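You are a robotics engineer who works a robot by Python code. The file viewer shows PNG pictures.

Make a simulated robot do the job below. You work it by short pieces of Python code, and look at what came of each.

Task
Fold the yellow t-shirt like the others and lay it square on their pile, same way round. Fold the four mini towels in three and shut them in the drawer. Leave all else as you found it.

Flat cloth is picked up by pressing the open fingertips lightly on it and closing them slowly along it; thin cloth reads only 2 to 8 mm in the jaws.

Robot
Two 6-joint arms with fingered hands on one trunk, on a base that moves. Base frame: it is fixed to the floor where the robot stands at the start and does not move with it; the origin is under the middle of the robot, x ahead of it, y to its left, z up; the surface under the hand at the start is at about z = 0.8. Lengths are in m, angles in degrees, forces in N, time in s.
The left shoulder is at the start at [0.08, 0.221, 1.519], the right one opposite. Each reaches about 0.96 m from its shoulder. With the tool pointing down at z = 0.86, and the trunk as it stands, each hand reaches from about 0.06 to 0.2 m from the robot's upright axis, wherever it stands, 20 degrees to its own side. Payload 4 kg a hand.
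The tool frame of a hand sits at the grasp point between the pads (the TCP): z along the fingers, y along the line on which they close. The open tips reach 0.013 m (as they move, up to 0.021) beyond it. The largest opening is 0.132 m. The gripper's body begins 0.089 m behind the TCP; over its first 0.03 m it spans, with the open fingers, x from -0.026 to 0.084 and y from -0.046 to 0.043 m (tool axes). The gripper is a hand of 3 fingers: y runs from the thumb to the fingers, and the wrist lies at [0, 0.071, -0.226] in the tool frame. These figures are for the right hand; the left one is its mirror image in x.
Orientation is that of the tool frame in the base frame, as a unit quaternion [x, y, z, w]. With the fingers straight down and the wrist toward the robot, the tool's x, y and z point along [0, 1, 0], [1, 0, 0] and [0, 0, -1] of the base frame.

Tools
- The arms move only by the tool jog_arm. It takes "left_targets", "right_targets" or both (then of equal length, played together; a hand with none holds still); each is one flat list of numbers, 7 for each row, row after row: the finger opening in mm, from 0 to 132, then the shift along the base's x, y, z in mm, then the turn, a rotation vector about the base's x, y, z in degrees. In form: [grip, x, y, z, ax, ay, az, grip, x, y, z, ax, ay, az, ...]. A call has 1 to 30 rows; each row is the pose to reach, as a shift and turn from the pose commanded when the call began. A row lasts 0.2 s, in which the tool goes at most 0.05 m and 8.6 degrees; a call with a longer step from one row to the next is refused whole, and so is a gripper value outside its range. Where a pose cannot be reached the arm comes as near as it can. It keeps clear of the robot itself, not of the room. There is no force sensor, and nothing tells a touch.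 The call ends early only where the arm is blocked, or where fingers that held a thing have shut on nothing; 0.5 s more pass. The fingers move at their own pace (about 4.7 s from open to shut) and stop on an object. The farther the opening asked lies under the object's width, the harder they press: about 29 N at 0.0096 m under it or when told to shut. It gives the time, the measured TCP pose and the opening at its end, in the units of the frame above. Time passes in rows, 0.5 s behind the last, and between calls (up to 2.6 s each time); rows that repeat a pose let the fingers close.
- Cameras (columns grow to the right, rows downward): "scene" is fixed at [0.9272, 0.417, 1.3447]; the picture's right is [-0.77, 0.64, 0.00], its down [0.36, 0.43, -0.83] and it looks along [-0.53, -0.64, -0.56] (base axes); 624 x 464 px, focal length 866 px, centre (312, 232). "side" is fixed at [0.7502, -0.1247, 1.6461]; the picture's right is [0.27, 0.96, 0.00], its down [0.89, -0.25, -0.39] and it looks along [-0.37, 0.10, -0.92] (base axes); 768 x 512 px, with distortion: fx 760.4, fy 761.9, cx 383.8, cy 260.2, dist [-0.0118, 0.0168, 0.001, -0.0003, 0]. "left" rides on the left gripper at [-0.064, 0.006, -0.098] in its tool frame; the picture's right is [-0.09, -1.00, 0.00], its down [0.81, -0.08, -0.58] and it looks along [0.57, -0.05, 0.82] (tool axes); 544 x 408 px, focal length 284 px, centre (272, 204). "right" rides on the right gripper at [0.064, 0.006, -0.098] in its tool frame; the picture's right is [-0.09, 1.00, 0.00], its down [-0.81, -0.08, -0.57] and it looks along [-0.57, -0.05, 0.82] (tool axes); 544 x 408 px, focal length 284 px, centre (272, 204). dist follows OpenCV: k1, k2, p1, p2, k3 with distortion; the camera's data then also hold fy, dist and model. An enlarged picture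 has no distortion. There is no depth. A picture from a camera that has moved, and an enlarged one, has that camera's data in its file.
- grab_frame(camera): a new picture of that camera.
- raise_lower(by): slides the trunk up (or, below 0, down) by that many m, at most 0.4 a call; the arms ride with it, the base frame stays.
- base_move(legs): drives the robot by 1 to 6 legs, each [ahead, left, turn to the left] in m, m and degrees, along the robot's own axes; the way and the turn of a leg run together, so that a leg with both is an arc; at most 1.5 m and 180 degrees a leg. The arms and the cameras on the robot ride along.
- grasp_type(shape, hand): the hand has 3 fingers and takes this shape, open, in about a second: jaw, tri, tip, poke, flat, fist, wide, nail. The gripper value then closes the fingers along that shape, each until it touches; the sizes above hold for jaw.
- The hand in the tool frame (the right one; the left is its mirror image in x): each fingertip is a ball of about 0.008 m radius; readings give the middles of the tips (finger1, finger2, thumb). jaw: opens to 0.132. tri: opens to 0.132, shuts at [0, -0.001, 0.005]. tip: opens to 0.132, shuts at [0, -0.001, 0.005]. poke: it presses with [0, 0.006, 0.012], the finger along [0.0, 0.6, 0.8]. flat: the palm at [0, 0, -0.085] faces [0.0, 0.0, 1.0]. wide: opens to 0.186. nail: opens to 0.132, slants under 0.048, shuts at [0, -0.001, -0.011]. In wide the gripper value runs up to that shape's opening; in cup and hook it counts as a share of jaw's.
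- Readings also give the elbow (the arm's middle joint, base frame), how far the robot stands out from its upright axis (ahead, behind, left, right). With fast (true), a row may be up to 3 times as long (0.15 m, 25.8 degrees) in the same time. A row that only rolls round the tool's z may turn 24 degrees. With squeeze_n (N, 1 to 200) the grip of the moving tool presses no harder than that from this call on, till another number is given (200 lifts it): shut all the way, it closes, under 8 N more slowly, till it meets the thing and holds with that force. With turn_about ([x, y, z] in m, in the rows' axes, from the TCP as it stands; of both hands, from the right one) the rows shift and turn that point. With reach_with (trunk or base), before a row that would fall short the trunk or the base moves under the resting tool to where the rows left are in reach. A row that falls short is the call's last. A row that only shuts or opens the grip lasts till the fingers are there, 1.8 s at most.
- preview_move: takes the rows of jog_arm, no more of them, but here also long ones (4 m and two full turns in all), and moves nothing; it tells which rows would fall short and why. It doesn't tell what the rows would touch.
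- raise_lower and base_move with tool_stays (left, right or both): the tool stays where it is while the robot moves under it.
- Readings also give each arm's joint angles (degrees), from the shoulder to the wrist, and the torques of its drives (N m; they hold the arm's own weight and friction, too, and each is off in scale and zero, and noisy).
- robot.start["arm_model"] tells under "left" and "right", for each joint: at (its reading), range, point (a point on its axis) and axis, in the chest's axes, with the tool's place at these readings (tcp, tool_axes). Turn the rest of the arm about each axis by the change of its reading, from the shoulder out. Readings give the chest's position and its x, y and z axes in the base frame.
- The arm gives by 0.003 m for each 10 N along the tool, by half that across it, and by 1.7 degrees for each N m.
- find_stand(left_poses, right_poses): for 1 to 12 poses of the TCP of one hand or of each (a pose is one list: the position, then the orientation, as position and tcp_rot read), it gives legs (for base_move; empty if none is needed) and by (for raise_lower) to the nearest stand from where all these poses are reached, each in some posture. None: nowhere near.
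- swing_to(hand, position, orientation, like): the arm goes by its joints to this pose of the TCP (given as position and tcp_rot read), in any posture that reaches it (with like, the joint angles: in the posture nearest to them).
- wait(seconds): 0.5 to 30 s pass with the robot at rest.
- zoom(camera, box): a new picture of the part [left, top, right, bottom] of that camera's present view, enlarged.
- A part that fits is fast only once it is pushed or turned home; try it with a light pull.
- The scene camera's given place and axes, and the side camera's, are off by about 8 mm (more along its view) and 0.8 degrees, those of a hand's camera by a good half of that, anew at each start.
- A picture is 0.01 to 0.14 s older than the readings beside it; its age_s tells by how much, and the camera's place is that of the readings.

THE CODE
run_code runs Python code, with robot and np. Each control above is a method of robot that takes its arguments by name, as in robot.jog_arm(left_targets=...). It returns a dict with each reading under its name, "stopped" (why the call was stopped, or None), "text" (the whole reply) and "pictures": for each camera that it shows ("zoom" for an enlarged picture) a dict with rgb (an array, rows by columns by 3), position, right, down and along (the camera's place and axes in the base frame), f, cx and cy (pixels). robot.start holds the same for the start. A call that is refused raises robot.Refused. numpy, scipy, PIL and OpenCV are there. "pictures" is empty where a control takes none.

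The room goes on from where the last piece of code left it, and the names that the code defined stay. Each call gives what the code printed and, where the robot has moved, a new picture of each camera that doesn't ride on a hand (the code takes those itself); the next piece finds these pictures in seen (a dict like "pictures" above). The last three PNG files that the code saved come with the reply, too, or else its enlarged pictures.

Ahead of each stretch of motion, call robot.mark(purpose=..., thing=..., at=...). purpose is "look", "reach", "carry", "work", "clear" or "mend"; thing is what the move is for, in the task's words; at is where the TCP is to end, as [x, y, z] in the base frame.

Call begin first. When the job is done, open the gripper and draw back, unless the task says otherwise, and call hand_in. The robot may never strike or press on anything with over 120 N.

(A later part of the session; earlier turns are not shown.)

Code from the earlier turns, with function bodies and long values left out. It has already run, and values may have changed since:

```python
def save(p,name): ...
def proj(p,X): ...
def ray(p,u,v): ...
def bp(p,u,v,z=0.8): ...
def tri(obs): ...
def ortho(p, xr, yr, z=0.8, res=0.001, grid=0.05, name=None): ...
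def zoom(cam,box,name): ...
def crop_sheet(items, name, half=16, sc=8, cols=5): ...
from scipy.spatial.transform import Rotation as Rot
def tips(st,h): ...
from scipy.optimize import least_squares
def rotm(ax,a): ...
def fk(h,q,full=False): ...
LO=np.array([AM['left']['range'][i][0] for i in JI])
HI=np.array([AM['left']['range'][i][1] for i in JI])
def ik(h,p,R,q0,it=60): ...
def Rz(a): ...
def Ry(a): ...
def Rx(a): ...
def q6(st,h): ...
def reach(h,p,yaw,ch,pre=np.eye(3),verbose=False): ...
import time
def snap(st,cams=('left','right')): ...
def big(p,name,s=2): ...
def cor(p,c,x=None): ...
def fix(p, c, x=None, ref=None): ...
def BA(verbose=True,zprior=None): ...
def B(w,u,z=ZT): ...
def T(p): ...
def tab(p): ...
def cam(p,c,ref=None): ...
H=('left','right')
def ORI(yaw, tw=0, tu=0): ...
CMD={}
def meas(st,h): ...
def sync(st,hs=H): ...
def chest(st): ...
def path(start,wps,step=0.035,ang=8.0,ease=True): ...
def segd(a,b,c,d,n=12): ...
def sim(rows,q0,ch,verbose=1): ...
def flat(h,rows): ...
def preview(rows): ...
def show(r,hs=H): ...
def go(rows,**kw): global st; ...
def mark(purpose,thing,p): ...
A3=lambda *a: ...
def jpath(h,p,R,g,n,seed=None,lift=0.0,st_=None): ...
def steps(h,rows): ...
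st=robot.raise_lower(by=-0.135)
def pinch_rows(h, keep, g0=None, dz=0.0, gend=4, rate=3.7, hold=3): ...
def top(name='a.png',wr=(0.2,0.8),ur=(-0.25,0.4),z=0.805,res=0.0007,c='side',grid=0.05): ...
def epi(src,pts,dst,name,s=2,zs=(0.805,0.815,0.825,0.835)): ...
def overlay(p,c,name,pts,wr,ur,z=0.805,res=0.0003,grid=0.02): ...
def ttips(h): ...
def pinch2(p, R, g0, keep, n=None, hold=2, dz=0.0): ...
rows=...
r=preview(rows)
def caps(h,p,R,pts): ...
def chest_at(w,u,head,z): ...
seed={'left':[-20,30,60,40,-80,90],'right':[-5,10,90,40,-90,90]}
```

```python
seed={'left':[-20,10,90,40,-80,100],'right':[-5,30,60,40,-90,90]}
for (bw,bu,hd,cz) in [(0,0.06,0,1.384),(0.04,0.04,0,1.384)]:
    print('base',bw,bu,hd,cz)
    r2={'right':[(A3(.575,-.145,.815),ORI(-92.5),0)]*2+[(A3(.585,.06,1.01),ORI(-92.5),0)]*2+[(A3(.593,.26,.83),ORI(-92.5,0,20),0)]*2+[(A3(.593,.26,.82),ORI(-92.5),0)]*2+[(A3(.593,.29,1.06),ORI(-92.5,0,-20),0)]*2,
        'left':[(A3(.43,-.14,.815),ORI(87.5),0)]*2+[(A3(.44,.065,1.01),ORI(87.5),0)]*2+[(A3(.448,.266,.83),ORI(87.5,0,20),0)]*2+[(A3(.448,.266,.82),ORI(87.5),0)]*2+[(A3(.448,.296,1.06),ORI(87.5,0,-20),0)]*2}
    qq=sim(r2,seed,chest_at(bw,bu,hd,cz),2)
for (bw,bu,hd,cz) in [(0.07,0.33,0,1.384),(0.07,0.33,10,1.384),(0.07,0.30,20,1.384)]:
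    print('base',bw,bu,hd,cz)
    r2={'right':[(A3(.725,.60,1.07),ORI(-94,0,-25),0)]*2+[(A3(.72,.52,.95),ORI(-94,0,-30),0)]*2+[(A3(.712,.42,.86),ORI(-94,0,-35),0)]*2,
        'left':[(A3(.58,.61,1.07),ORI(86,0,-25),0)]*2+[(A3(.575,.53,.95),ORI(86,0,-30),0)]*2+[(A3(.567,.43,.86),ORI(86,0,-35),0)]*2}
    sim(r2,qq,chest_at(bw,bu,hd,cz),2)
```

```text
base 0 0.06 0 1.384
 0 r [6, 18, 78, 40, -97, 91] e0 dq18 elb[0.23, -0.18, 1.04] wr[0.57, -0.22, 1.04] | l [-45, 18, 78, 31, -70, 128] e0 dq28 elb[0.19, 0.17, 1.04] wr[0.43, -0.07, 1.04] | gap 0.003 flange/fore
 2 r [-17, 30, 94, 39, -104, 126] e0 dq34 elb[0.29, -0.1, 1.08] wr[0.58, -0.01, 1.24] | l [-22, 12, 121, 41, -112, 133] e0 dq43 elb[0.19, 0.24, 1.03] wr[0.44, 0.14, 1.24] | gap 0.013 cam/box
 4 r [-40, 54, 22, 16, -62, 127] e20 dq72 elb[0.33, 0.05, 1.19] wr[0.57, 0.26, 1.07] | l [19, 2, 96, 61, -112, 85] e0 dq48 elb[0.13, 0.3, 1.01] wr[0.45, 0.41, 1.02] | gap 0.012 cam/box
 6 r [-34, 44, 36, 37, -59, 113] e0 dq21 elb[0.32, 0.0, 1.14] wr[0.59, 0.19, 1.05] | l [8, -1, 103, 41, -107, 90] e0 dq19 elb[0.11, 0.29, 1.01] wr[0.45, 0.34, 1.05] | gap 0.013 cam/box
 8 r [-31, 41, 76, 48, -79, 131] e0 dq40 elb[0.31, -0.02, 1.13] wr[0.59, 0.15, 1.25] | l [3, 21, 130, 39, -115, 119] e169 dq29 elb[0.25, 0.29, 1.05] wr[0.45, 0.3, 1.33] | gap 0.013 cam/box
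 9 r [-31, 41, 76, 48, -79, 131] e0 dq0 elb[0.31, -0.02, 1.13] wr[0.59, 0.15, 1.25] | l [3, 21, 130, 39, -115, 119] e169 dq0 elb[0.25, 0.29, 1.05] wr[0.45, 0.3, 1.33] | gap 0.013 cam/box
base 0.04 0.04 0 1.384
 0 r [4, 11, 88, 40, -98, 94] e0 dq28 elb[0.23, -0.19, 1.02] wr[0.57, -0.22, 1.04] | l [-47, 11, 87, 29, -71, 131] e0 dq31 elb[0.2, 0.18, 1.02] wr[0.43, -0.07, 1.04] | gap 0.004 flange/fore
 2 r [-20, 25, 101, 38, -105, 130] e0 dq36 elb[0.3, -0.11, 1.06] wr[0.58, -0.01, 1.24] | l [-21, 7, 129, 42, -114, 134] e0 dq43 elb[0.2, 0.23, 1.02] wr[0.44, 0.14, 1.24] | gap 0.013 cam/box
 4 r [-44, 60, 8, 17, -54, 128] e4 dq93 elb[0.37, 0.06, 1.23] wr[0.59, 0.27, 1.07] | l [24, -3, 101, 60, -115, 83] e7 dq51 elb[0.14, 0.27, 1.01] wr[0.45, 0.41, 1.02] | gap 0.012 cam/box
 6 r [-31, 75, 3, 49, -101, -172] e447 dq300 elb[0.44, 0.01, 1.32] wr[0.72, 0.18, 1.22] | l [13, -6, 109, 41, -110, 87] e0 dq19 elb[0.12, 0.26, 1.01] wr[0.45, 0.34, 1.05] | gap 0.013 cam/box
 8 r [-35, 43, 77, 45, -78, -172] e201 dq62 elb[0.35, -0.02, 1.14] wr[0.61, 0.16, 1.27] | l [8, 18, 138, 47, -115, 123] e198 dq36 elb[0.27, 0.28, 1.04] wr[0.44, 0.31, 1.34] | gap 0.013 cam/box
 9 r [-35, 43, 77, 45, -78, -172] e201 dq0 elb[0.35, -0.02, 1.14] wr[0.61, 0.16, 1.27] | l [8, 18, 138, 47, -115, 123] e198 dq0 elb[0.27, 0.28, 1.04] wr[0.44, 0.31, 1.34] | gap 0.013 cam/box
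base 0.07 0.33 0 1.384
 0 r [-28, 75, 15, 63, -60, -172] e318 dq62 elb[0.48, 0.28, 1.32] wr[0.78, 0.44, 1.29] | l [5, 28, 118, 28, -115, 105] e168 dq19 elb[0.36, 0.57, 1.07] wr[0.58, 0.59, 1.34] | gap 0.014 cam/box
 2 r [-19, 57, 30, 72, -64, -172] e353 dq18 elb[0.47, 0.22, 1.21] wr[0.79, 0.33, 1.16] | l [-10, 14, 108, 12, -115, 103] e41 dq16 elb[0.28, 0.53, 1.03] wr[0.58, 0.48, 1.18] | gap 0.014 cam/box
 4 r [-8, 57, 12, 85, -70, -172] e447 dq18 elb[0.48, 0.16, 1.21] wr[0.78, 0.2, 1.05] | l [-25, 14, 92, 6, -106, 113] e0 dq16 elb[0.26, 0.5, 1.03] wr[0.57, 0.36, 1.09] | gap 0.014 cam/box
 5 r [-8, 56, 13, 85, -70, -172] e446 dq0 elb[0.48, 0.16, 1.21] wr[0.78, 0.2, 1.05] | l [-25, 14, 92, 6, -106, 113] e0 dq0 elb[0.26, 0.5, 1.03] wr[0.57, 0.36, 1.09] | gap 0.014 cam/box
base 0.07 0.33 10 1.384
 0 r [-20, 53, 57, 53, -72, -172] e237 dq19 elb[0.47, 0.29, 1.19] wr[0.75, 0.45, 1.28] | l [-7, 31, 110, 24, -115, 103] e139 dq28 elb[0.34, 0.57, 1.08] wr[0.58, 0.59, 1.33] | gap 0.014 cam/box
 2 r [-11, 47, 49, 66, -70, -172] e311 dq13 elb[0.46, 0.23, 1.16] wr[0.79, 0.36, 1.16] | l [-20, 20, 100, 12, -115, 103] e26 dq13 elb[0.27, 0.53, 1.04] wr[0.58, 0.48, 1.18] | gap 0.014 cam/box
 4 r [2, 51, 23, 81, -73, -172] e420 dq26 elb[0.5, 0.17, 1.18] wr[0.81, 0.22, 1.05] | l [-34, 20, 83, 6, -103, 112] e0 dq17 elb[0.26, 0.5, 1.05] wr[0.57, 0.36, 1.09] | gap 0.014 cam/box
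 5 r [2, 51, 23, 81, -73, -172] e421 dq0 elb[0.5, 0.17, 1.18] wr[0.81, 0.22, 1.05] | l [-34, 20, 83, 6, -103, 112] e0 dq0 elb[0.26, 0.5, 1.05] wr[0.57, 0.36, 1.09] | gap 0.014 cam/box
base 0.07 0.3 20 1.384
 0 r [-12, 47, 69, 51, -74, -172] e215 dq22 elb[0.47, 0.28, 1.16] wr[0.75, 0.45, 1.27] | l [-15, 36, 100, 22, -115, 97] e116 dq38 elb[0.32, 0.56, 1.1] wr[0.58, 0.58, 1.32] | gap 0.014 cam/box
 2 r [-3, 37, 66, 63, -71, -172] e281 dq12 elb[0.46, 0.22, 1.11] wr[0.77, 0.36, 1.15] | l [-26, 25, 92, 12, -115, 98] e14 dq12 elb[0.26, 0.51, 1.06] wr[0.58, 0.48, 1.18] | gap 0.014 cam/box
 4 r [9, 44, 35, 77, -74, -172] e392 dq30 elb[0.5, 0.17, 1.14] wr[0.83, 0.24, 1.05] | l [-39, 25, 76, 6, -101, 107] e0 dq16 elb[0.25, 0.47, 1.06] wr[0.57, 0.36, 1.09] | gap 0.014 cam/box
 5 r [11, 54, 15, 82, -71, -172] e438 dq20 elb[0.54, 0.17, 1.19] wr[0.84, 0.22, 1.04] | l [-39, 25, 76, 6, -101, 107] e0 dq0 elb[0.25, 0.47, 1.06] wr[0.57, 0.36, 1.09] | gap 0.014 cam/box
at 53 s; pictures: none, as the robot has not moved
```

```python
WALL=0.722
def state(h,q,ch):
    c,A=ch;P_,RR,pts,_=fk(h,q,True);return c+A@P_,A@RR,c+pts@A.T
_s=np.linspace(0,1,7)[:,None]
def capmat(C):
    P_=np.concatenate([a+(b-a)*_s for a,b,r in C.values()]);r=np.repeat([v[2] for v in C.values()],len(_s));return P_,r
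def solve2(tg,ch,q0,wo=(1,1,0.5),mg=0.018,prev=None,obst=None):
    hs=list(tg)
    def res(x,info=False):
        r=[];M={};out={}
        for k,h in enumerate(hs):
            q=x[6*k:6*k+6];p,R,pts=state(h,q,ch);M[h]=capmat(caps(h,p,R,pts))
            dv=np.degrees(Rot.from_matrix(R@tg[h][1].T).as_rotvec())
            r+=list((p-tg[h][0])*3000)+list(dv*np.array(wo)/5)
            r+=list(np.maximum(0,q-(HI-3))/1)+list(np.maximum(0,(LO+[3,3,10,3,3,3])-q)/1)
            r.append(max(0,(M[h][0][:,1]+M[h][1]).max()-(WALL-0.02))*500)
            if obst: r.append(obst(M[h])*500)
            r+=list((q-q0[h])/300)
            out[h]=(q,p,R,dv,pts,(M[h][0][:,1]+M[h][1]).max())
        g=1
        if len(hs)==2:
            D=np.linalg.norm(M[hs[0]][0][:,None]-M[hs[1]][0][None],axis=-1)-M[hs[0]][1][:,None]-M[hs[1]][1][None];g=D.min()
            r.append(max(0,mg-g)*500)
        return (out,g) if info else np.array(r)
    x0=np.concatenate([ik(h,ch[1].T@(tg[h][0]-ch[0]),ch[1].T@tg[h][1],q0[h],4)[0]*0.3+0.7*np.array(q0[h],float) for h in hs])
    s_=least_squares(res,x0,max_nfev=60);out,g=res(s_.x,True)
    return out,g,s_.cost
def rep(out,g,cost,tg,lab=''):
    print(lab,' | '.join(f"{h[0]} q{o[0].round().astype(int).tolist()} e{np.linalg.norm(o[1]-tg[h][0])*1000:.0f} dv{o[3].round().astype(int).tolist()} umax{o[5]:.2f}" for h,o in out.items()),f'gap {g:.3f} cost {cost:.1f}')
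W1=[('hem',{'right':(A3(.575,-.145,.815),ORI(-92.5)),'left':(A3(.43,-.14,.815),ORI(87.5))},(2,2,0.5)),
('apex',{'right':(A3(.585,.06,1.01),ORI(-100)),'left':(A3(.44,.065,1.01),ORI(100))},(0.7,0.3,0.5)),
('land',{'right':(A3(.593,.26,.83),ORI(-105,0,10)),'left':(A3(.448,.266,.83),ORI(100,0,10))},(1,0.5,0.5)),
('regrip',{'right':(A3(.593,.26,.82),ORI(-112)),'left':(A3(.448,.266,.82),ORI(107))},(2,2,0.7)),
('lift',{'right':(A3(.593,.22,1.07),ORI(-112)),'left':(A3(.448,.226,1.07),ORI(107))},(0.7,0.3,0.5))]
W2=[('hang',{'right':(A3(.725,.61,1.06),ORI(-116,0,-15)),'left':(A3(.58,.62,1.06),ORI(103,0,-15))},(0.7,0.3,0.5)),
('mid',{'right':(A3(.72,.52,.95),ORI(-116,0,-25)),'left':(A3(.575,.53,.95),ORI(103,0,-25))},(0.7,0.3,0.5)),
('end',{'right':(A3(.712,.42,.86),ORI(-116,0,-35)),'left':(A3(.567,.43,.86),ORI(103,0,-35))},(1,0.7,0.7))]
t=time.time()
for W,bs in ((W1,[(0,0.06,0,1.384),(0.07,0.06,0,1.42)]),(W2,[(0.07,0.33,0,1.42),(0.07,0.33,15,1.42)])):
  for b in bs:
    print('base',b);q0={'left':[-30,15,80,35,-75,120],'right':[0,20,70,40,-90,95]}
    for lab,tg,wo in W:
        out,g,cost=solve2(tg,chest_at(*b),q0,wo);rep(out,g,cost,tg,lab);q0={h:out[h][0] for h in out}
print(time.time()-t)
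```

```text
base (0, 0.06, 0, 1.384)
hem r q[7, 18, 78, 43, -98, 90] e0 dv[2, 0, 0] umax-0.10 | l q[-44, 17, 80, 32, -66, 131] e0 dv[-3, 1, 5] umax0.34 gap 0.017 cost 1.4
apex r q[-17, 28, 96, 36, -101, 131] e0 dv[0, 0, 0] umax0.11 | l q[-23, 11, 124, 34, -107, 141] e0 dv[0, 0, 0] umax0.34 gap 0.018 cost 0.0
land r q[-38, 47, 33, 19, -56, 135] e0 dv[0, 0, 0] umax0.33 | l q[15, -2, 103, 51, -102, 97] e0 dv[0, 0, 0] umax0.44 gap 0.018 cost 0.1
regrip r q[-36, 39, 45, 26, -52, 138] e0 dv[0, 0, 0] umax0.31 | l q[9, -4, 107, 40, -94, 105] e0 dv[0, 0, 0] umax0.40 gap 0.023 cost 0.0
lift r q[-33, 42, 83, 22, -90, 152] e0 dv[0, 0, 0] umax0.27 | l q[3, 6, 141, 43, -112, 132] e0 dv[-1, -14, 3] umax0.36 gap 0.048 cost 0.4
base (0.07, 0.06, 0, 1.42)
hem r q[8, 7, 86, 42, -96, 90] e0 dv[2, 1, -2] umax-0.10 | l q[-50, 10, 83, 33, -63, 128] e0 dv[-3, 0, -2] umax0.34 gap 0.016 cost 1.5
apex r q[-20, 17, 107, 35, -100, 133] e0 dv[0, 0, 0] umax0.11 | l q[-28, -1, 131, 31, -101, 142] e0 dv[0, 0, 0] umax0.34 gap 0.018 cost 0.0
land r q[-43, 34, 51, 17, -59, 141] e0 dv[0, 0, 0] umax0.33 | l q[18, -12, 108, 50, -101, 90] e0 dv[0, 0, 0] umax0.44 gap 0.018 cost 0.1
regrip r q[-40, 28, 58, 23, -52, 144] e0 dv[0, 0, 0] umax0.31 | l q[11, -15, 111, 40, -90, 99] e0 dv[0, 0, 0] umax0.40 gap 0.023 cost 0.0
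lift r q[-37, 31, 96, 19, -91, 156] e0 dv[0, 0, 0] umax0.27 | l q[9, -4, 144, 52, -112, 136] e0 dv[-8, -4, 6] umax0.39 gap 0.041 cost 1.0
base (0.07, 0.33, 0, 1.42)
hang r q[-35, 53, 49, 33, -58, 147] e0 dv[0, 0, 0] umax0.63 | l q[12, 9, 128, 31, -112, 107] e0 dv[0, -17, 3] umax0.69 gap 0.052 cost 0.6
mid r q[-25, 37, 57, 53, -54, 129] e0 dv[0, 0, 0] umax0.54 | l q[-8, 9, 109, 14, -107, 114] e0 dv[0, 0, 0] umax0.61 gap 0.023 cost 0.0
end r q[-14, 30, 48, 77, -57, 102] e0 dv[0, 0, 0] umax0.44 | l q[-26, 10, 90, 0, -91, 126] e0 dv[0, 0, 0] umax0.61 gap 0.023 cost 0.0
base (0.07, 0.33, 15, 1.42)
hang r q[-21, 41, 72, 29, -67, 154] e0 dv[0, 0, 0] umax0.63 | l q[-7, 18, 115, 29, -112, 109] e0 dv[0, -13, 2] umax0.70 gap 0.044 cost 0.4
mid r q[-10, 25, 76, 49, -59, 136] e0 dv[0, 0, 0] umax0.54 | l q[-23, 17, 97, 13, -104, 114] e0 dv[0, 0, 0] umax0.62 gap 0.023 cost 0.0
end r q[3, 18, 67, 73, -61, 109] e0 dv[0, 0, 0] umax0.44 | l q[-39, 20, 77, 1, -88, 125] e0 dv[0, 0, 0] umax0.62 gap 0.023 cost 0.0
1.291222333908081
at 53 s; pictures: none, as the robot has not moved
```

```python
hl=A3(0.429,-0.1365,0.8145);hr=A3(0.575,-0.1405,0.8145)
Rl=ORI(93,-2,-7);Rr=ORI(-93,1,-7)
rows={'left':path(CMD['left'],[(A3(.42,.03,.90),ORI(122,-14,-2),24,7),(A3(.425,-.12,.875),ORI(97,-4,-5),24,7),(hl+[0,0,.03],Rl,24,3)]),
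 'right':path(CMD['right'],[(A3(.555,-.145,.89),ORI(-118,-10,-4),24,7),(A3(.577,-.142,.865),ORI(-95,0,-7),24,7),(hr+[0,0,.03],Rr,24,3)])}
print([steps(h,rows[h]) for h in H])
q=sim(rows,{h:q6(st,h) for h in H},chest(st),2)
r=preview(rows)
```

```text
[(np.float64(0.026), np.float64(4.6)), (np.float64(0.009), np.float64(6.6))]
 0 l [-22, -24, 125, 4, -35, 158] e0 dq6 elb[-0.04, 0.33, 1.03] wr[0.28, 0.2, 1.05] | r [3, -15, 116, 32, -39, 133] e0 dq10 elb[0.02, -0.16, 1.01] wr[0.36, -0.17, 1.04] | gap 0.214 palm/box
 2 l [-29, -20, 126, 2, -47, 158] e0 dq6 elb[-0.01, 0.33, 1.02] wr[0.29, 0.16, 1.08] | r [7, -8, 114, 39, -57, 124] e0 dq9 elb[0.06, -0.16, 1.01] wr[0.4, -0.2, 1.07] | gap 0.190 palm/box
 4 l [-35, -14, 125, 3, -58, 157] e0 dq5 elb[0.03, 0.31, 1.01] wr[0.31, 0.13, 1.1] | r [9, -1, 110, 42, -73, 118] e0 dq7 elb[0.11, -0.16, 1.01] wr[0.44, -0.21, 1.09] | gap 0.164 palm/box
 6 l [-39, -6, 120, 5, -67, 156] e0 dq4 elb[0.07, 0.29, 1.01] wr[0.33, 0.08, 1.11] | r [9, 6, 104, 43, -86, 113] e0 dq6 elb[0.15, -0.17, 1.02] wr[0.48, -0.22, 1.1] | gap 0.135 palm/box
 8 l [-42, 0, 114, 8, -71, 153] e0 dq4 elb[0.11, 0.26, 1.01] wr[0.35, 0.04, 1.12] | r [10, 10, 99, 45, -91, 109] e0 dq3 elb[0.18, -0.18, 1.02] wr[0.51, -0.23, 1.1] | gap 0.097 palm/fore
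10 l [-46, 8, 105, 11, -74, 151] e0 dq5 elb[0.14, 0.22, 1.02] wr[0.37, -0.01, 1.11] | r [10, 14, 93, 47, -96, 104] e0 dq3 elb[0.2, -0.18, 1.03] wr[0.54, -0.24, 1.09] | gap 0.051 palm/fore
12 l [-47, 14, 95, 15, -75, 146] e0 dq5 elb[0.16, 0.19, 1.03] wr[0.39, -0.06, 1.11] | r [10, 17, 86, 48, -100, 99] e0 dq3 elb[0.22, -0.18, 1.04] wr[0.56, -0.24, 1.09] | gap 0.017 flange/fore
14 l [-48, 18, 88, 18, -76, 142] e0 dq3 elb[0.18, 0.17, 1.04] wr[0.41, -0.08, 1.1] | r [9, 19, 82, 48, -102, 96] e0 dq1 elb[0.23, -0.18, 1.04] wr[0.57, -0.24, 1.07] | gap -0.004 flange/fore
16 l [-48, 20, 81, 19, -74, 139] e0 dq3 elb[0.19, 0.16, 1.05] wr[0.42, -0.09, 1.08] | r [9, 19, 79, 48, -102, 93] e0 dq1 elb[0.24, -0.18, 1.04] wr[0.57, -0.24, 1.06] | gap -0.009 flange/fore
every row is in reach
left fingertips at the last pose, as now bent (base frame): [[0.379, -0.251, 0.842], [0.356, -0.244, 0.842], [0.357, -0.287, 0.838]]
right fingertips at the last pose, as now bent (base frame): [[0.503, -0.34, 0.837], [0.481, -0.331, 0.838], [0.507, -0.298, 0.843]]
at 53 s; pictures: scene, side
```

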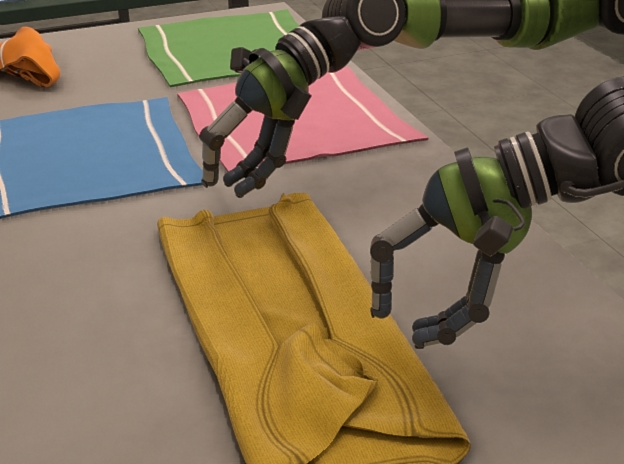

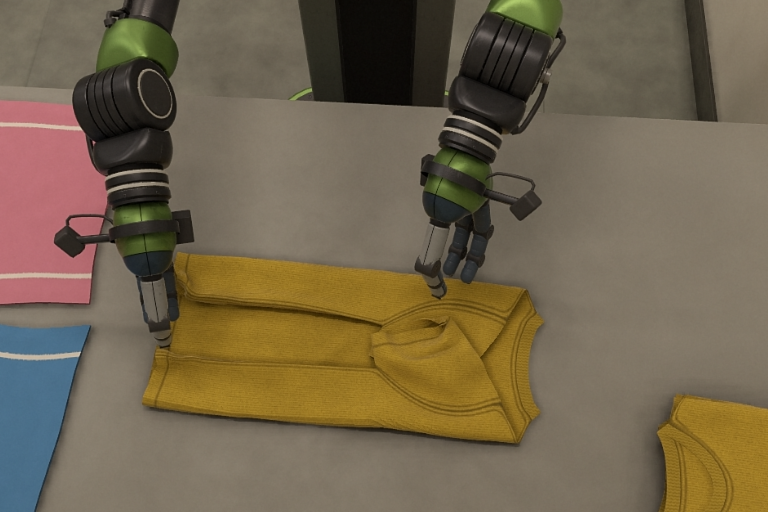

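```python
def caps(h,p,R,pts):
    m=1 if h=='right' else -1
    f=lambda v:p+R@np.array([m*v[0],v[1],v[2]])
    return {'upper':(pts[1],pts[2],0.055),'fore':(pts[2],pts[4],0.042),'wrist':(pts[4],pts[4]+1e-6,0.06),'flange':(pts[4],f([0,0.02,-0.17]),0.035),'palm':(f([0,-0.018,-0.12]),f([0,0.018,-0.12]),0.03),
            'box':(f([-0.032,0.0,-0.125]),f([-0.032,0.02,-0.15]),0.018),'cam':(f([0.066,0.006,-0.105]),f([0.06,0.02,-0.14]),0.02),'fing':(f([0,0,-0.08]),f([0,0,-0.01]),0.024)}
Rl=ORI(93,-3,-6);Rr=ORI(-93,1,-7)
rows={'left':path(CMD['left'],[(A3(.42,.03,.90),ORI(122,-14,-2),24,6),(A3(.425,-.118,.875),ORI(98,-5,-4),24,6),(hl+[0,0,.03],Rl,24,3)]),
 'right':path(CMD['right'],[(A3(.555,-.145,.885),ORI(-118,-10,-4),24,6),(A3(.577,-.142,.862),ORI(-95,0,-7),24,6),(hr+[0,0,.03],Rr,24,3)])}
print([steps(h,rows[h]) for h in H])
q=sim(rows,{h:q6(st,h) for h in H},chest(st),7)
r=preview(rows)
if 'every row' in r['text']:
    mark('reach','yellow t-shirt',hl)
    go(rows)
    s=snap(st)
    overlay(s['left'],'left','a.png',ttips('left'),(0.36,0.52),(-0.21,-0.05),z=0.808,res=0.00025)
    overlay(s['right'],'right','b.png',ttips('right'),(0.48,0.64),(-0.21,-0.05),z=0.808,res=0.00025)
    big(s['right'],'c.png')
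```

```text
[(np.float64(0.03), np.float64(5.3)), (np.float64(0.01), np.float64(7.7))]
 0 l [-23, -24, 125, 3, -36, 158] e0 dq7 elb[-0.03, 0.33, 1.03] wr[0.28, 0.2, 1.05] | r [3, -15, 115, 33, -41, 132] e0 dq11 elb[0.02, -0.16, 1.01] wr[0.36, -0.17, 1.04] | gap 0.212 palm/box
 7 l [-43, 1, 113, 8, -71, 153] e0 dq4 elb[0.11, 0.25, 1.01] wr[0.35, 0.03, 1.11] | r [10, 11, 98, 46, -92, 108] e0 dq3 elb[0.18, -0.18, 1.02] wr[0.51, -0.23, 1.1] | gap 0.099 palm/fore
14 l [-48, 19, 82, 20, -73, 139] e0 dq3 elb[0.18, 0.16, 1.04] wr[0.41, -0.09, 1.08] | r [9, 19, 79, 48, -102, 93] e0 dq1 elb[0.24, -0.18, 1.04] wr[0.58, -0.24, 1.06] | gap 0.010 flange/fore
every row is in reach
left fingertips at the last pose, as now bent (base frame): [[0.379, -0.251, 0.841], [0.356, -0.244, 0.841], [0.357, -0.287, 0.839]]
right fingertips at the last pose, as now bent (base frame): [[0.503, -0.34, 0.837], [0.481, -0.331, 0.838], [0.507, -0.298, 0.843]]
t 56.8 stopped None
left [ 0.429  -0.1369  0.8447] d [ 0.  -0.4  0.2] dR [-0.1  0.1  0.4] gap 0.0227 q [-48, 19, 84, 19, -74, 140] tq [0.51, 15.63, 8.31, 0.24, 0.47, -0.12]
   tips [[-0.0113, 0.0201, 0.0053], [0.0124, 0.0198, 0.0056], [-0.0006, -0.0201, 0.0044]] z [0.8421 0.8404 0.8383]
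right [ 0.5753 -0.1411  0.8443] d [ 0.3 -0.6 -0.2] dR [-0.1  0.1 -0.1] gap 0.0234 q [9, 18, 81, 48, -102, 94] tq [-0.15, 12.28, 3.57, 0.6, 0.12, 0.01]
   tips [[0.0119, 0.0199, 0.0049], [-0.0119, 0.0198, 0.0047], [0.0005, -0.0217, 0.004]] z [0.8368 0.8376 0.8429]
at 57 s; pictures: scene, side, a.png, b.png, c.png
```

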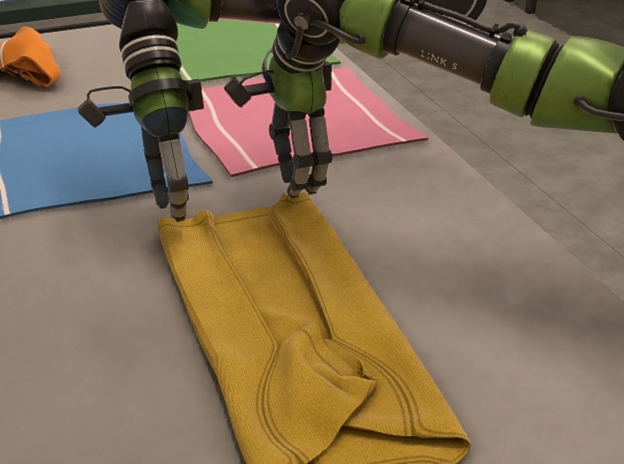

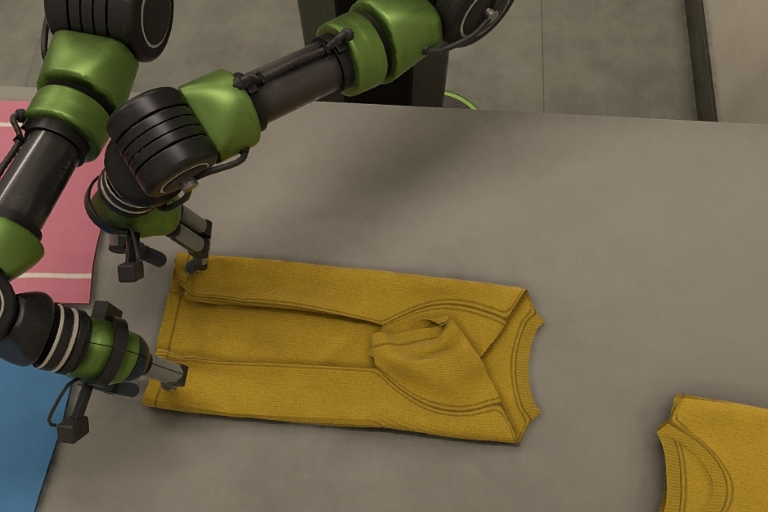

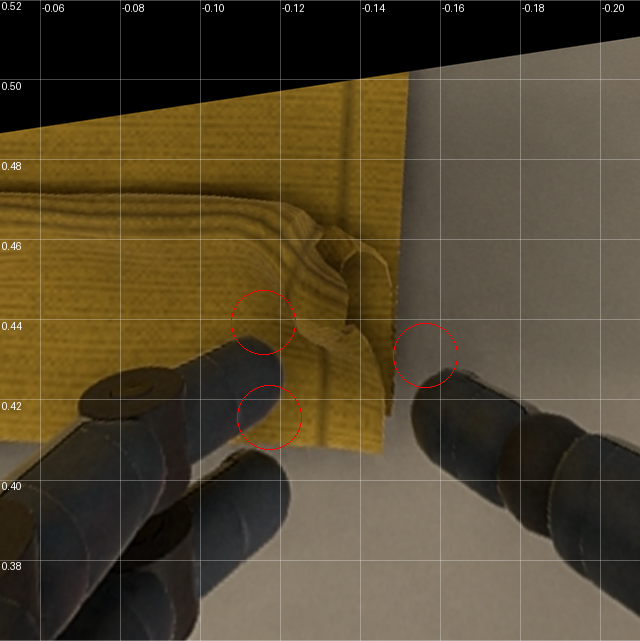

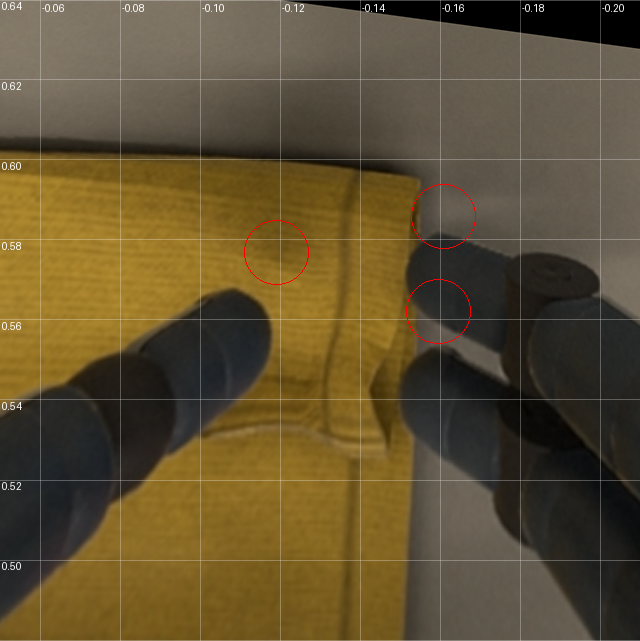

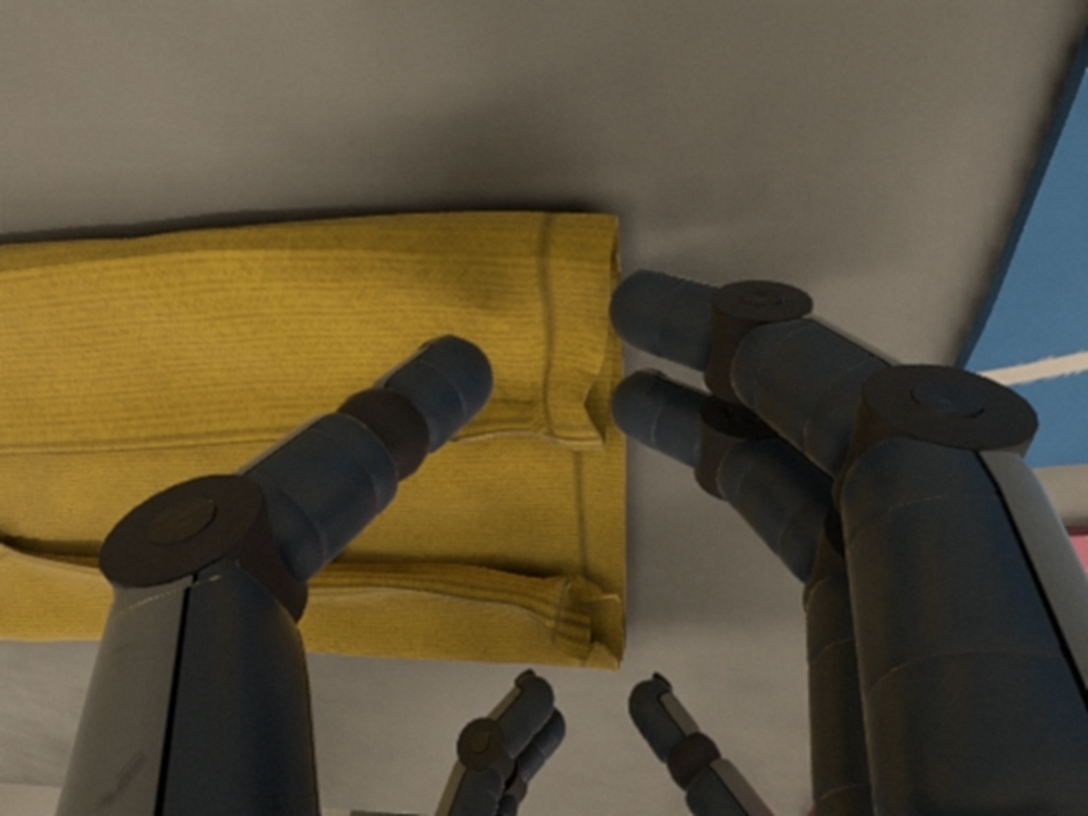

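```python
hl=A3(0.430,-0.1340,0.8148);hr=A3(0.574,-0.1380,0.8145)
rows={'left':path(CMD['left'],[(hl+[0,0,0.009],Rl,24,2),(hl,Rl,24,3)])+pinch2(hl,Rl,24,1,dz=-0.0015),
      'right':path(CMD['right'],[(hr+[0,0,0.009],Rr,24,2),(hr,Rr,24,3)])+pinch2(hr,Rr,24,-1,dz=-0.0025)}
mark('reach','yellow t-shirt',hl)
go(rows)
s=snap(st)
big(s['left'],'a.png');big(s['right'],'b.png')
```

```text
t 59.7 stopped None
left [ 0.4293 -0.1216  0.8145] d [ 0.  -0.6  1.2] dR [-0.2  0.   0.3] gap 0.0122 q [-47, 17, 82, 20, -70, 137] tq [0.59, 12.56, 6.92, 0.1, 0.1, -0.05]
   tips [[-0.0118, 0.0085, 0.0037], [0.0123, 0.0079, 0.0025], [0.0008, -0.0078, 0.0]] z [0.8123 0.8121 0.8137]
right [ 0.5752 -0.122   0.8139] d [ 0.4 -0.   1.9] dR [-0.1  0.1 -0.3] gap 0.0097 q [7, 18, 77, 47, -97, 92] tq [-0.2, 10.21, 3.39, 0.47, 0.07, -0.06]
   tips [[0.0122, 0.0074, 0.003], [-0.0118, 0.0058, 0.0017], [-0.0002, -0.0046, -0.0011]] z [0.8097 0.8118 0.8155]
at 60 s; pictures: scene, side, a.png, b.png
```

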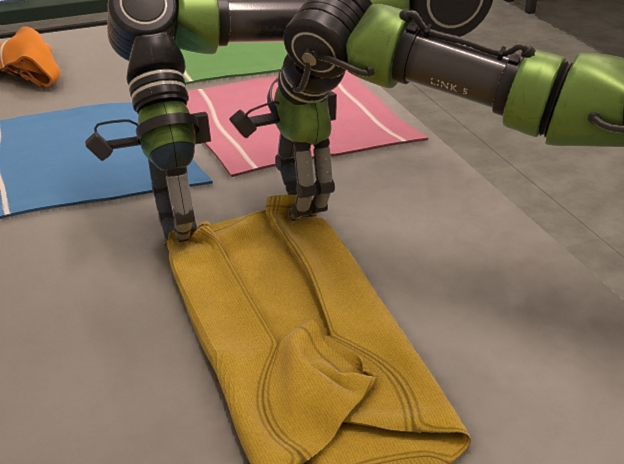

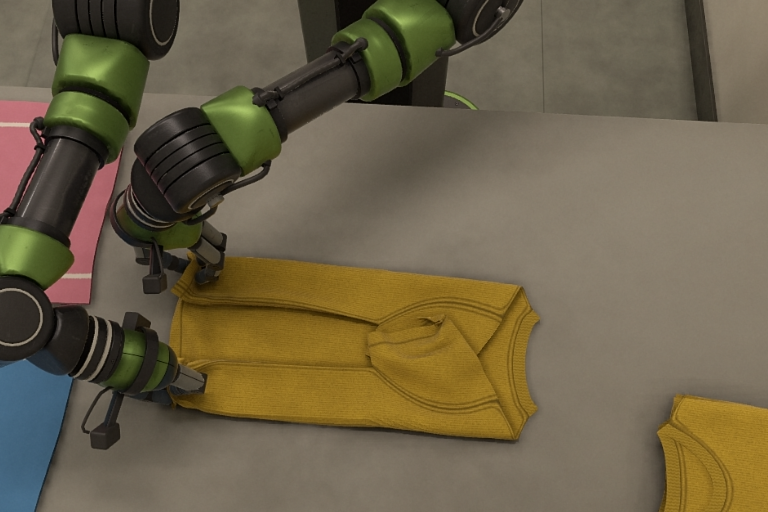

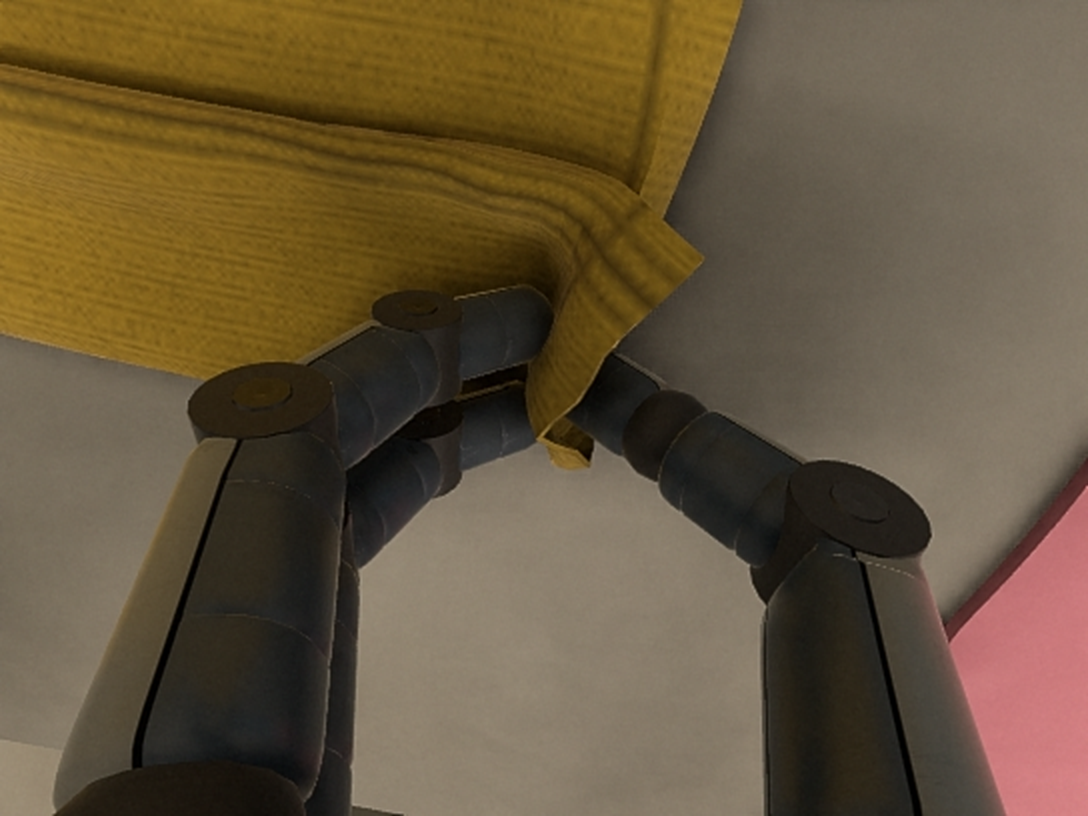

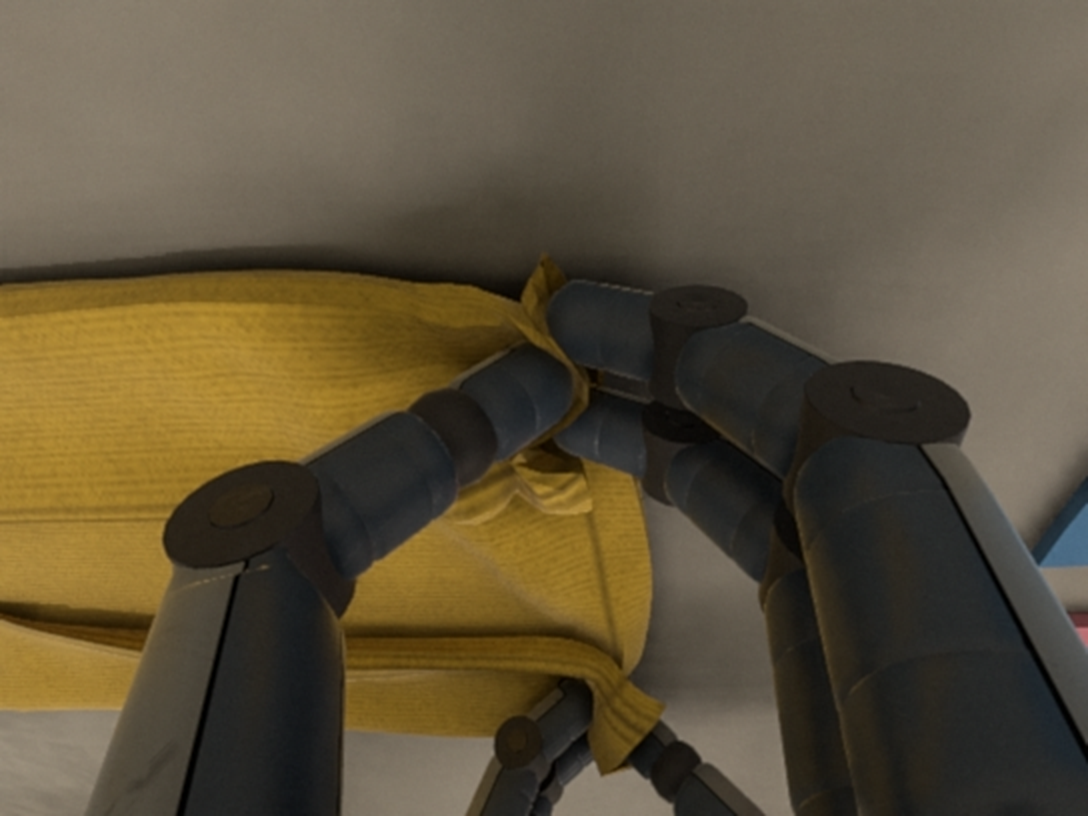

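```python
def hp(u,z,tu,yl,yr,dw=0.0):
    return (A3(0.4295+0.045*(u+0.122)+dw,u+0.001,z),ORI(yl,-3,tu),0),(A3(0.5752+0.045*(u+0.122)-dw,u-0.003*min(1,(u+0.122)/0.15),z),ORI(yr,0,tu),0)
W=[(hp(-0.108,0.852,-4,94,-93),3),(hp(-0.055,0.922,0,97,-96),4),(hp(0.01,0.978,3,100,-99),4),(hp(0.052,0.995,5,102,-101),3)]
rows={h:path(CMD[h],[w[k]+(n,) for w,n in W]) for k,h in enumerate(H)}
print([steps(h,rows[h]) for h in H])
q=sim(rows,{h:q6(st,h) for h in H},chest(st),3)
r=preview(rows)
if 'every row' in r['text']:
    mark('work','yellow t-shirt',A3(0.446,0.235,0.84))
    go(rows)
    s=snap(st)
    big(s['left'],'a.png');big(s['right'],'b.png');top('c.png',z=0.807)
```

```text
[(np.float64(0.024), np.float64(1.3)), (np.float64(0.024), np.float64(1.2))]
 0 l [-46, 17, 83, 21, -71, 137] e0 dq1 elb[0.18, 0.18, 1.04] wr[0.41, -0.07, 1.06] | r [6, 18, 78, 46, -97, 93] e0 dq1 elb[0.23, -0.18, 1.04] wr[0.57, -0.21, 1.04] | gap 0.017 flange/fore
 3 l [-44, 14, 93, 22, -77, 138] e0 dq4 elb[0.17, 0.19, 1.03] wr[0.41, -0.04, 1.1] | r [3, 18, 86, 44, -100, 101] e0 dq3 elb[0.23, -0.17, 1.04] wr[0.57, -0.18, 1.09] | gap 0.016 flange/fore
 6 l [-39, 11, 107, 25, -85, 140] e0 dq4 elb[0.16, 0.22, 1.02] wr[0.41, 0.02, 1.15] | r [-4, 20, 93, 40, -102, 113] e0 dq4 elb[0.24, -0.15, 1.05] wr[0.57, -0.13, 1.15] | gap 0.016 palm/fore
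 9 l [-32, 9, 117, 29, -93, 140] e0 dq3 elb[0.16, 0.23, 1.02] wr[0.41, 0.07, 1.19] | r [-10, 24, 96, 36, -103, 122] e0 dq3 elb[0.26, -0.13, 1.06] wr[0.57, -0.07, 1.2] | gap 0.017 palm/fore
12 l [-25, 7, 123, 34, -97, 140] e0 dq2 elb[0.15, 0.25, 1.02] wr[0.41, 0.13, 1.21] | r [-16, 27, 96, 32, -102, 129] e0 dq2 elb[0.27, -0.1, 1.07] wr[0.57, -0.02, 1.22] | gap 0.023 cam/box
13 l [-23, 7, 124, 35, -98, 140] e0 dq2 elb[0.15, 0.25, 1.02] wr[0.41, 0.14, 1.21] | r [-18, 28, 95, 30, -102, 131] e0 dq2 elb[0.28, -0.1, 1.07] wr[0.57, -0.0, 1.23] | gap 0.023 cam/box
every row is in reach
left fingertips at the last pose, as now bent (base frame): [[0.444, -0.083, 0.992], [0.42, -0.081, 0.992], [0.43, -0.098, 0.996]]
right fingertips at the last pose, as now bent (base frame): [[0.575, -0.153, 0.993], [0.554, -0.141, 0.994], [0.57, -0.137, 0.996]]
t 63.5 stopped None
left [0.4371 0.054  0.9952] d [-0.2  1.   0.2] dR [0.3 0.3 0.1] gap 0.0122 q [-23, 6, 126, 35, -98, 140] tq [0.47, 11.18, 6.87, 0.39, 0.61, -0.11]
   tips [[-0.0118, 0.0085, 0.0037], [0.0123, 0.0079, 0.0025], [0.0008, -0.0078, 0.0]] z [0.9911 0.9916 0.9959]
right [0.5834 0.0502 0.9953] d [0.4 1.2 0.3] dR [ 0.2  0.1 -0. ] gap 0.009 q [-18, 28, 96, 31, -102, 131] tq [1.14, 13.47, 3.93, 0.38, 0.26, -0.1]
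   tips [[0.0122, 0.0074, 0.003], [-0.0118, 0.0058, 0.0017], [-0.0002, -0.004, -0.0012]] z [0.9931 0.9939 0.9962]
at 64 s; pictures: scene, side, a.png, b.png, c.png
```

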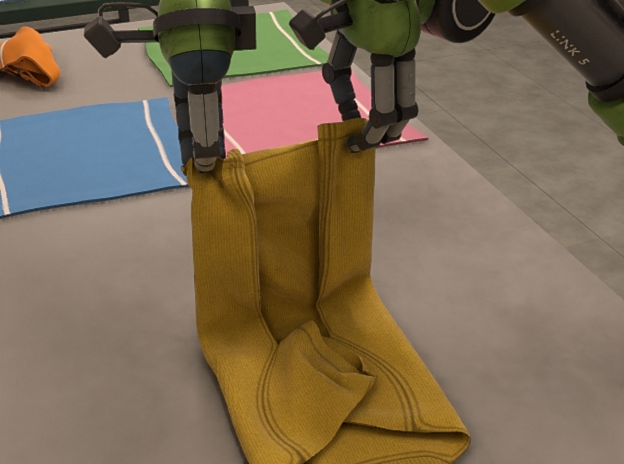

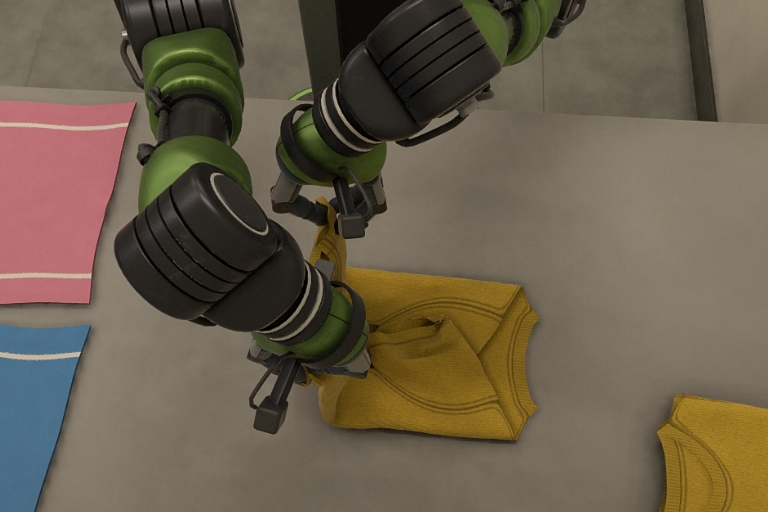

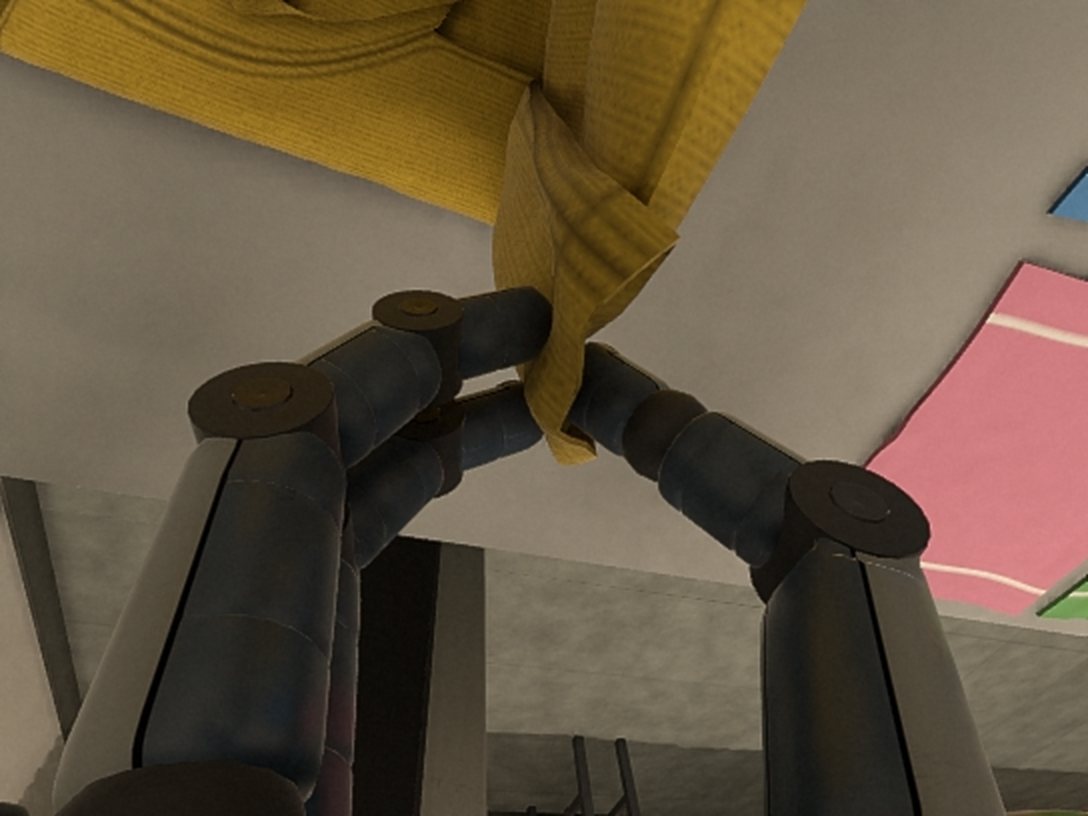

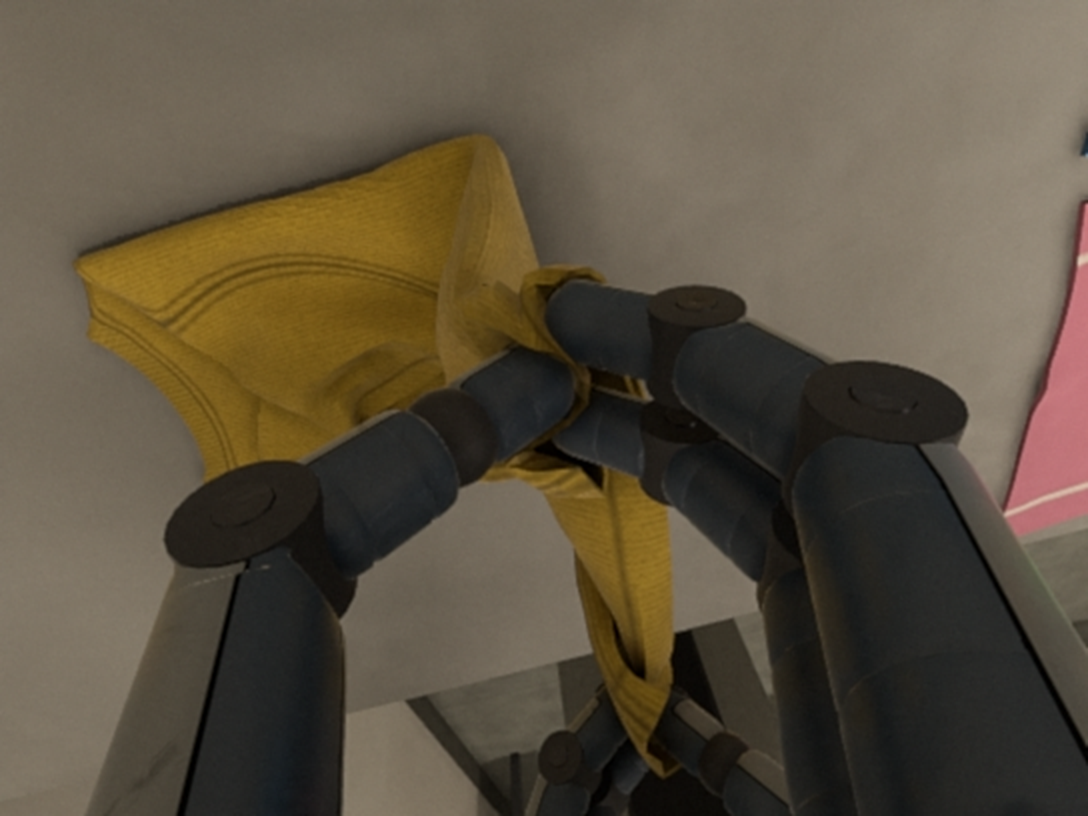

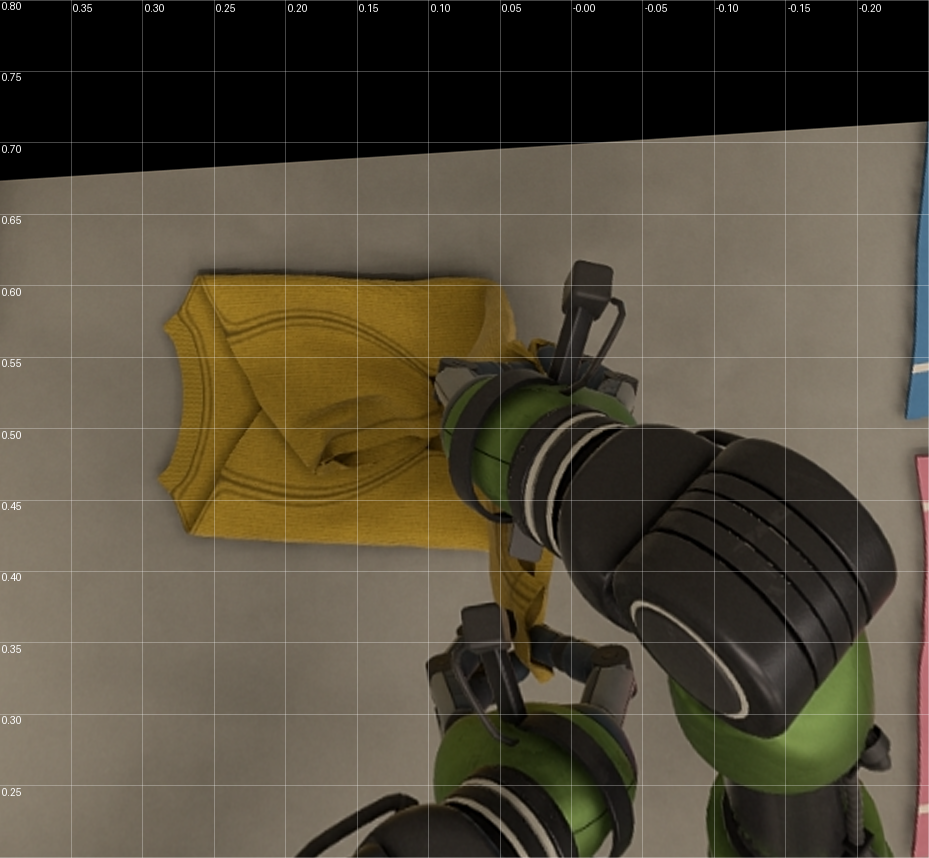

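```python
def hp2(u,z,tu,yl,yr):
    k=(u-0.052)/0.19
    return (A3(0.4373+0.006*k,u+0.001+0.002*k,z),ORI(yl,-3,tu),0),(A3(0.583+0.006*k,u-0.003,z),ORI(yr,0,tu),0)
W=[(hp2(0.11,0.965,7,103,-103),4),(hp2(0.18,0.903,9,104,-106),4),(hp2(0.238,0.842,10,104,-108),5)]
rows={h:path(CMD[h],[w[k]+(n,) for w,n in W]) for k,h in enumerate(H)}
print([steps(h,rows[h]) for h in H])
q=sim(rows,{h:q6(st,h) for h in H},chest(st),4)
r=preview(rows)
if 'every row' in r['text']:
    go(rows)
    s=snap(st)
    big(s['left'],'a.png');big(s['right'],'b.png');top('c.png',z=0.815)
```

```text
[(np.float64(0.025), np.float64(0.6)), (np.float64(0.025), np.float64(0.9))]
 0 l [-21, 5, 125, 37, -98, 138] e0 dq2 elb[0.14, 0.26, 1.01] wr[0.41, 0.16, 1.21] | r [-19, 28, 94, 29, -100, 132] e0 dq2 elb[0.28, -0.09, 1.07] wr[0.57, 0.02, 1.22] | gap 0.023 cam/box
 4 l [-10, -1, 124, 43, -97, 128] e0 dq3 elb[0.11, 0.28, 1.01] wr[0.41, 0.23, 1.17] | r [-26, 30, 84, 23, -91, 135] e0 dq3 elb[0.28, -0.06, 1.08] wr[0.57, 0.09, 1.18] | gap 0.024 cam/box
 8 l [3, -5, 117, 48, -96, 113] e0 dq3 elb[0.08, 0.28, 1.01] wr[0.41, 0.3, 1.1] | r [-33, 34, 67, 19, -76, 138] e0 dq4 elb[0.28, -0.03, 1.09] wr[0.57, 0.16, 1.12] | gap 0.025 cam/box
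12 l [11, -5, 109, 51, -96, 102] e0 dq2 elb[0.08, 0.28, 1.01] wr[0.41, 0.35, 1.05] | r [-37, 40, 49, 17, -63, 140] e0 dq5 elb[0.29, 0.0, 1.12] wr[0.57, 0.21, 1.08] | gap 0.025 cam/box
every row is in reach
left fingertips at the last pose, as now bent (base frame): [[0.51, 0.093, 0.838], [0.486, 0.094, 0.839], [0.496, 0.078, 0.844]]
right fingertips at the last pose, as now bent (base frame): [[0.639, 0.02, 0.841], [0.62, 0.035, 0.841], [0.636, 0.036, 0.843]]
t 67.3 stopped None
left [0.4437 0.2414 0.8422] d [0.5 0.4 0.2] dR [ 0.1  0.3 -0.1] gap 0.0122 q [10, -6, 110, 50, -96, 103] tq [0.53, 8.03, 7.65, 0.59, 0.35, -0.1]
   tips [[-0.0118, 0.0085, 0.0037], [0.0123, 0.0079, 0.0025], [0.0008, -0.0078, 0.0]] z [0.8371 0.8383 0.8436]
right [0.5888 0.2356 0.8421] d [-0.1  0.6  0.1] dR [0.  0.2 0. ] gap 0.009 q [-37, 39, 51, 17, -64, 140] tq [0.96, 16.83, 4.17, 0.26, 0.29, -0.1]
   tips [[0.0122, 0.0074, 0.003], [-0.0118, 0.0058, 0.0017], [-0.0002, -0.004, -0.0012]] z [0.841  0.8408 0.8426]
at 68 s; pictures: scene, side, a.png, b.png, c.png
```

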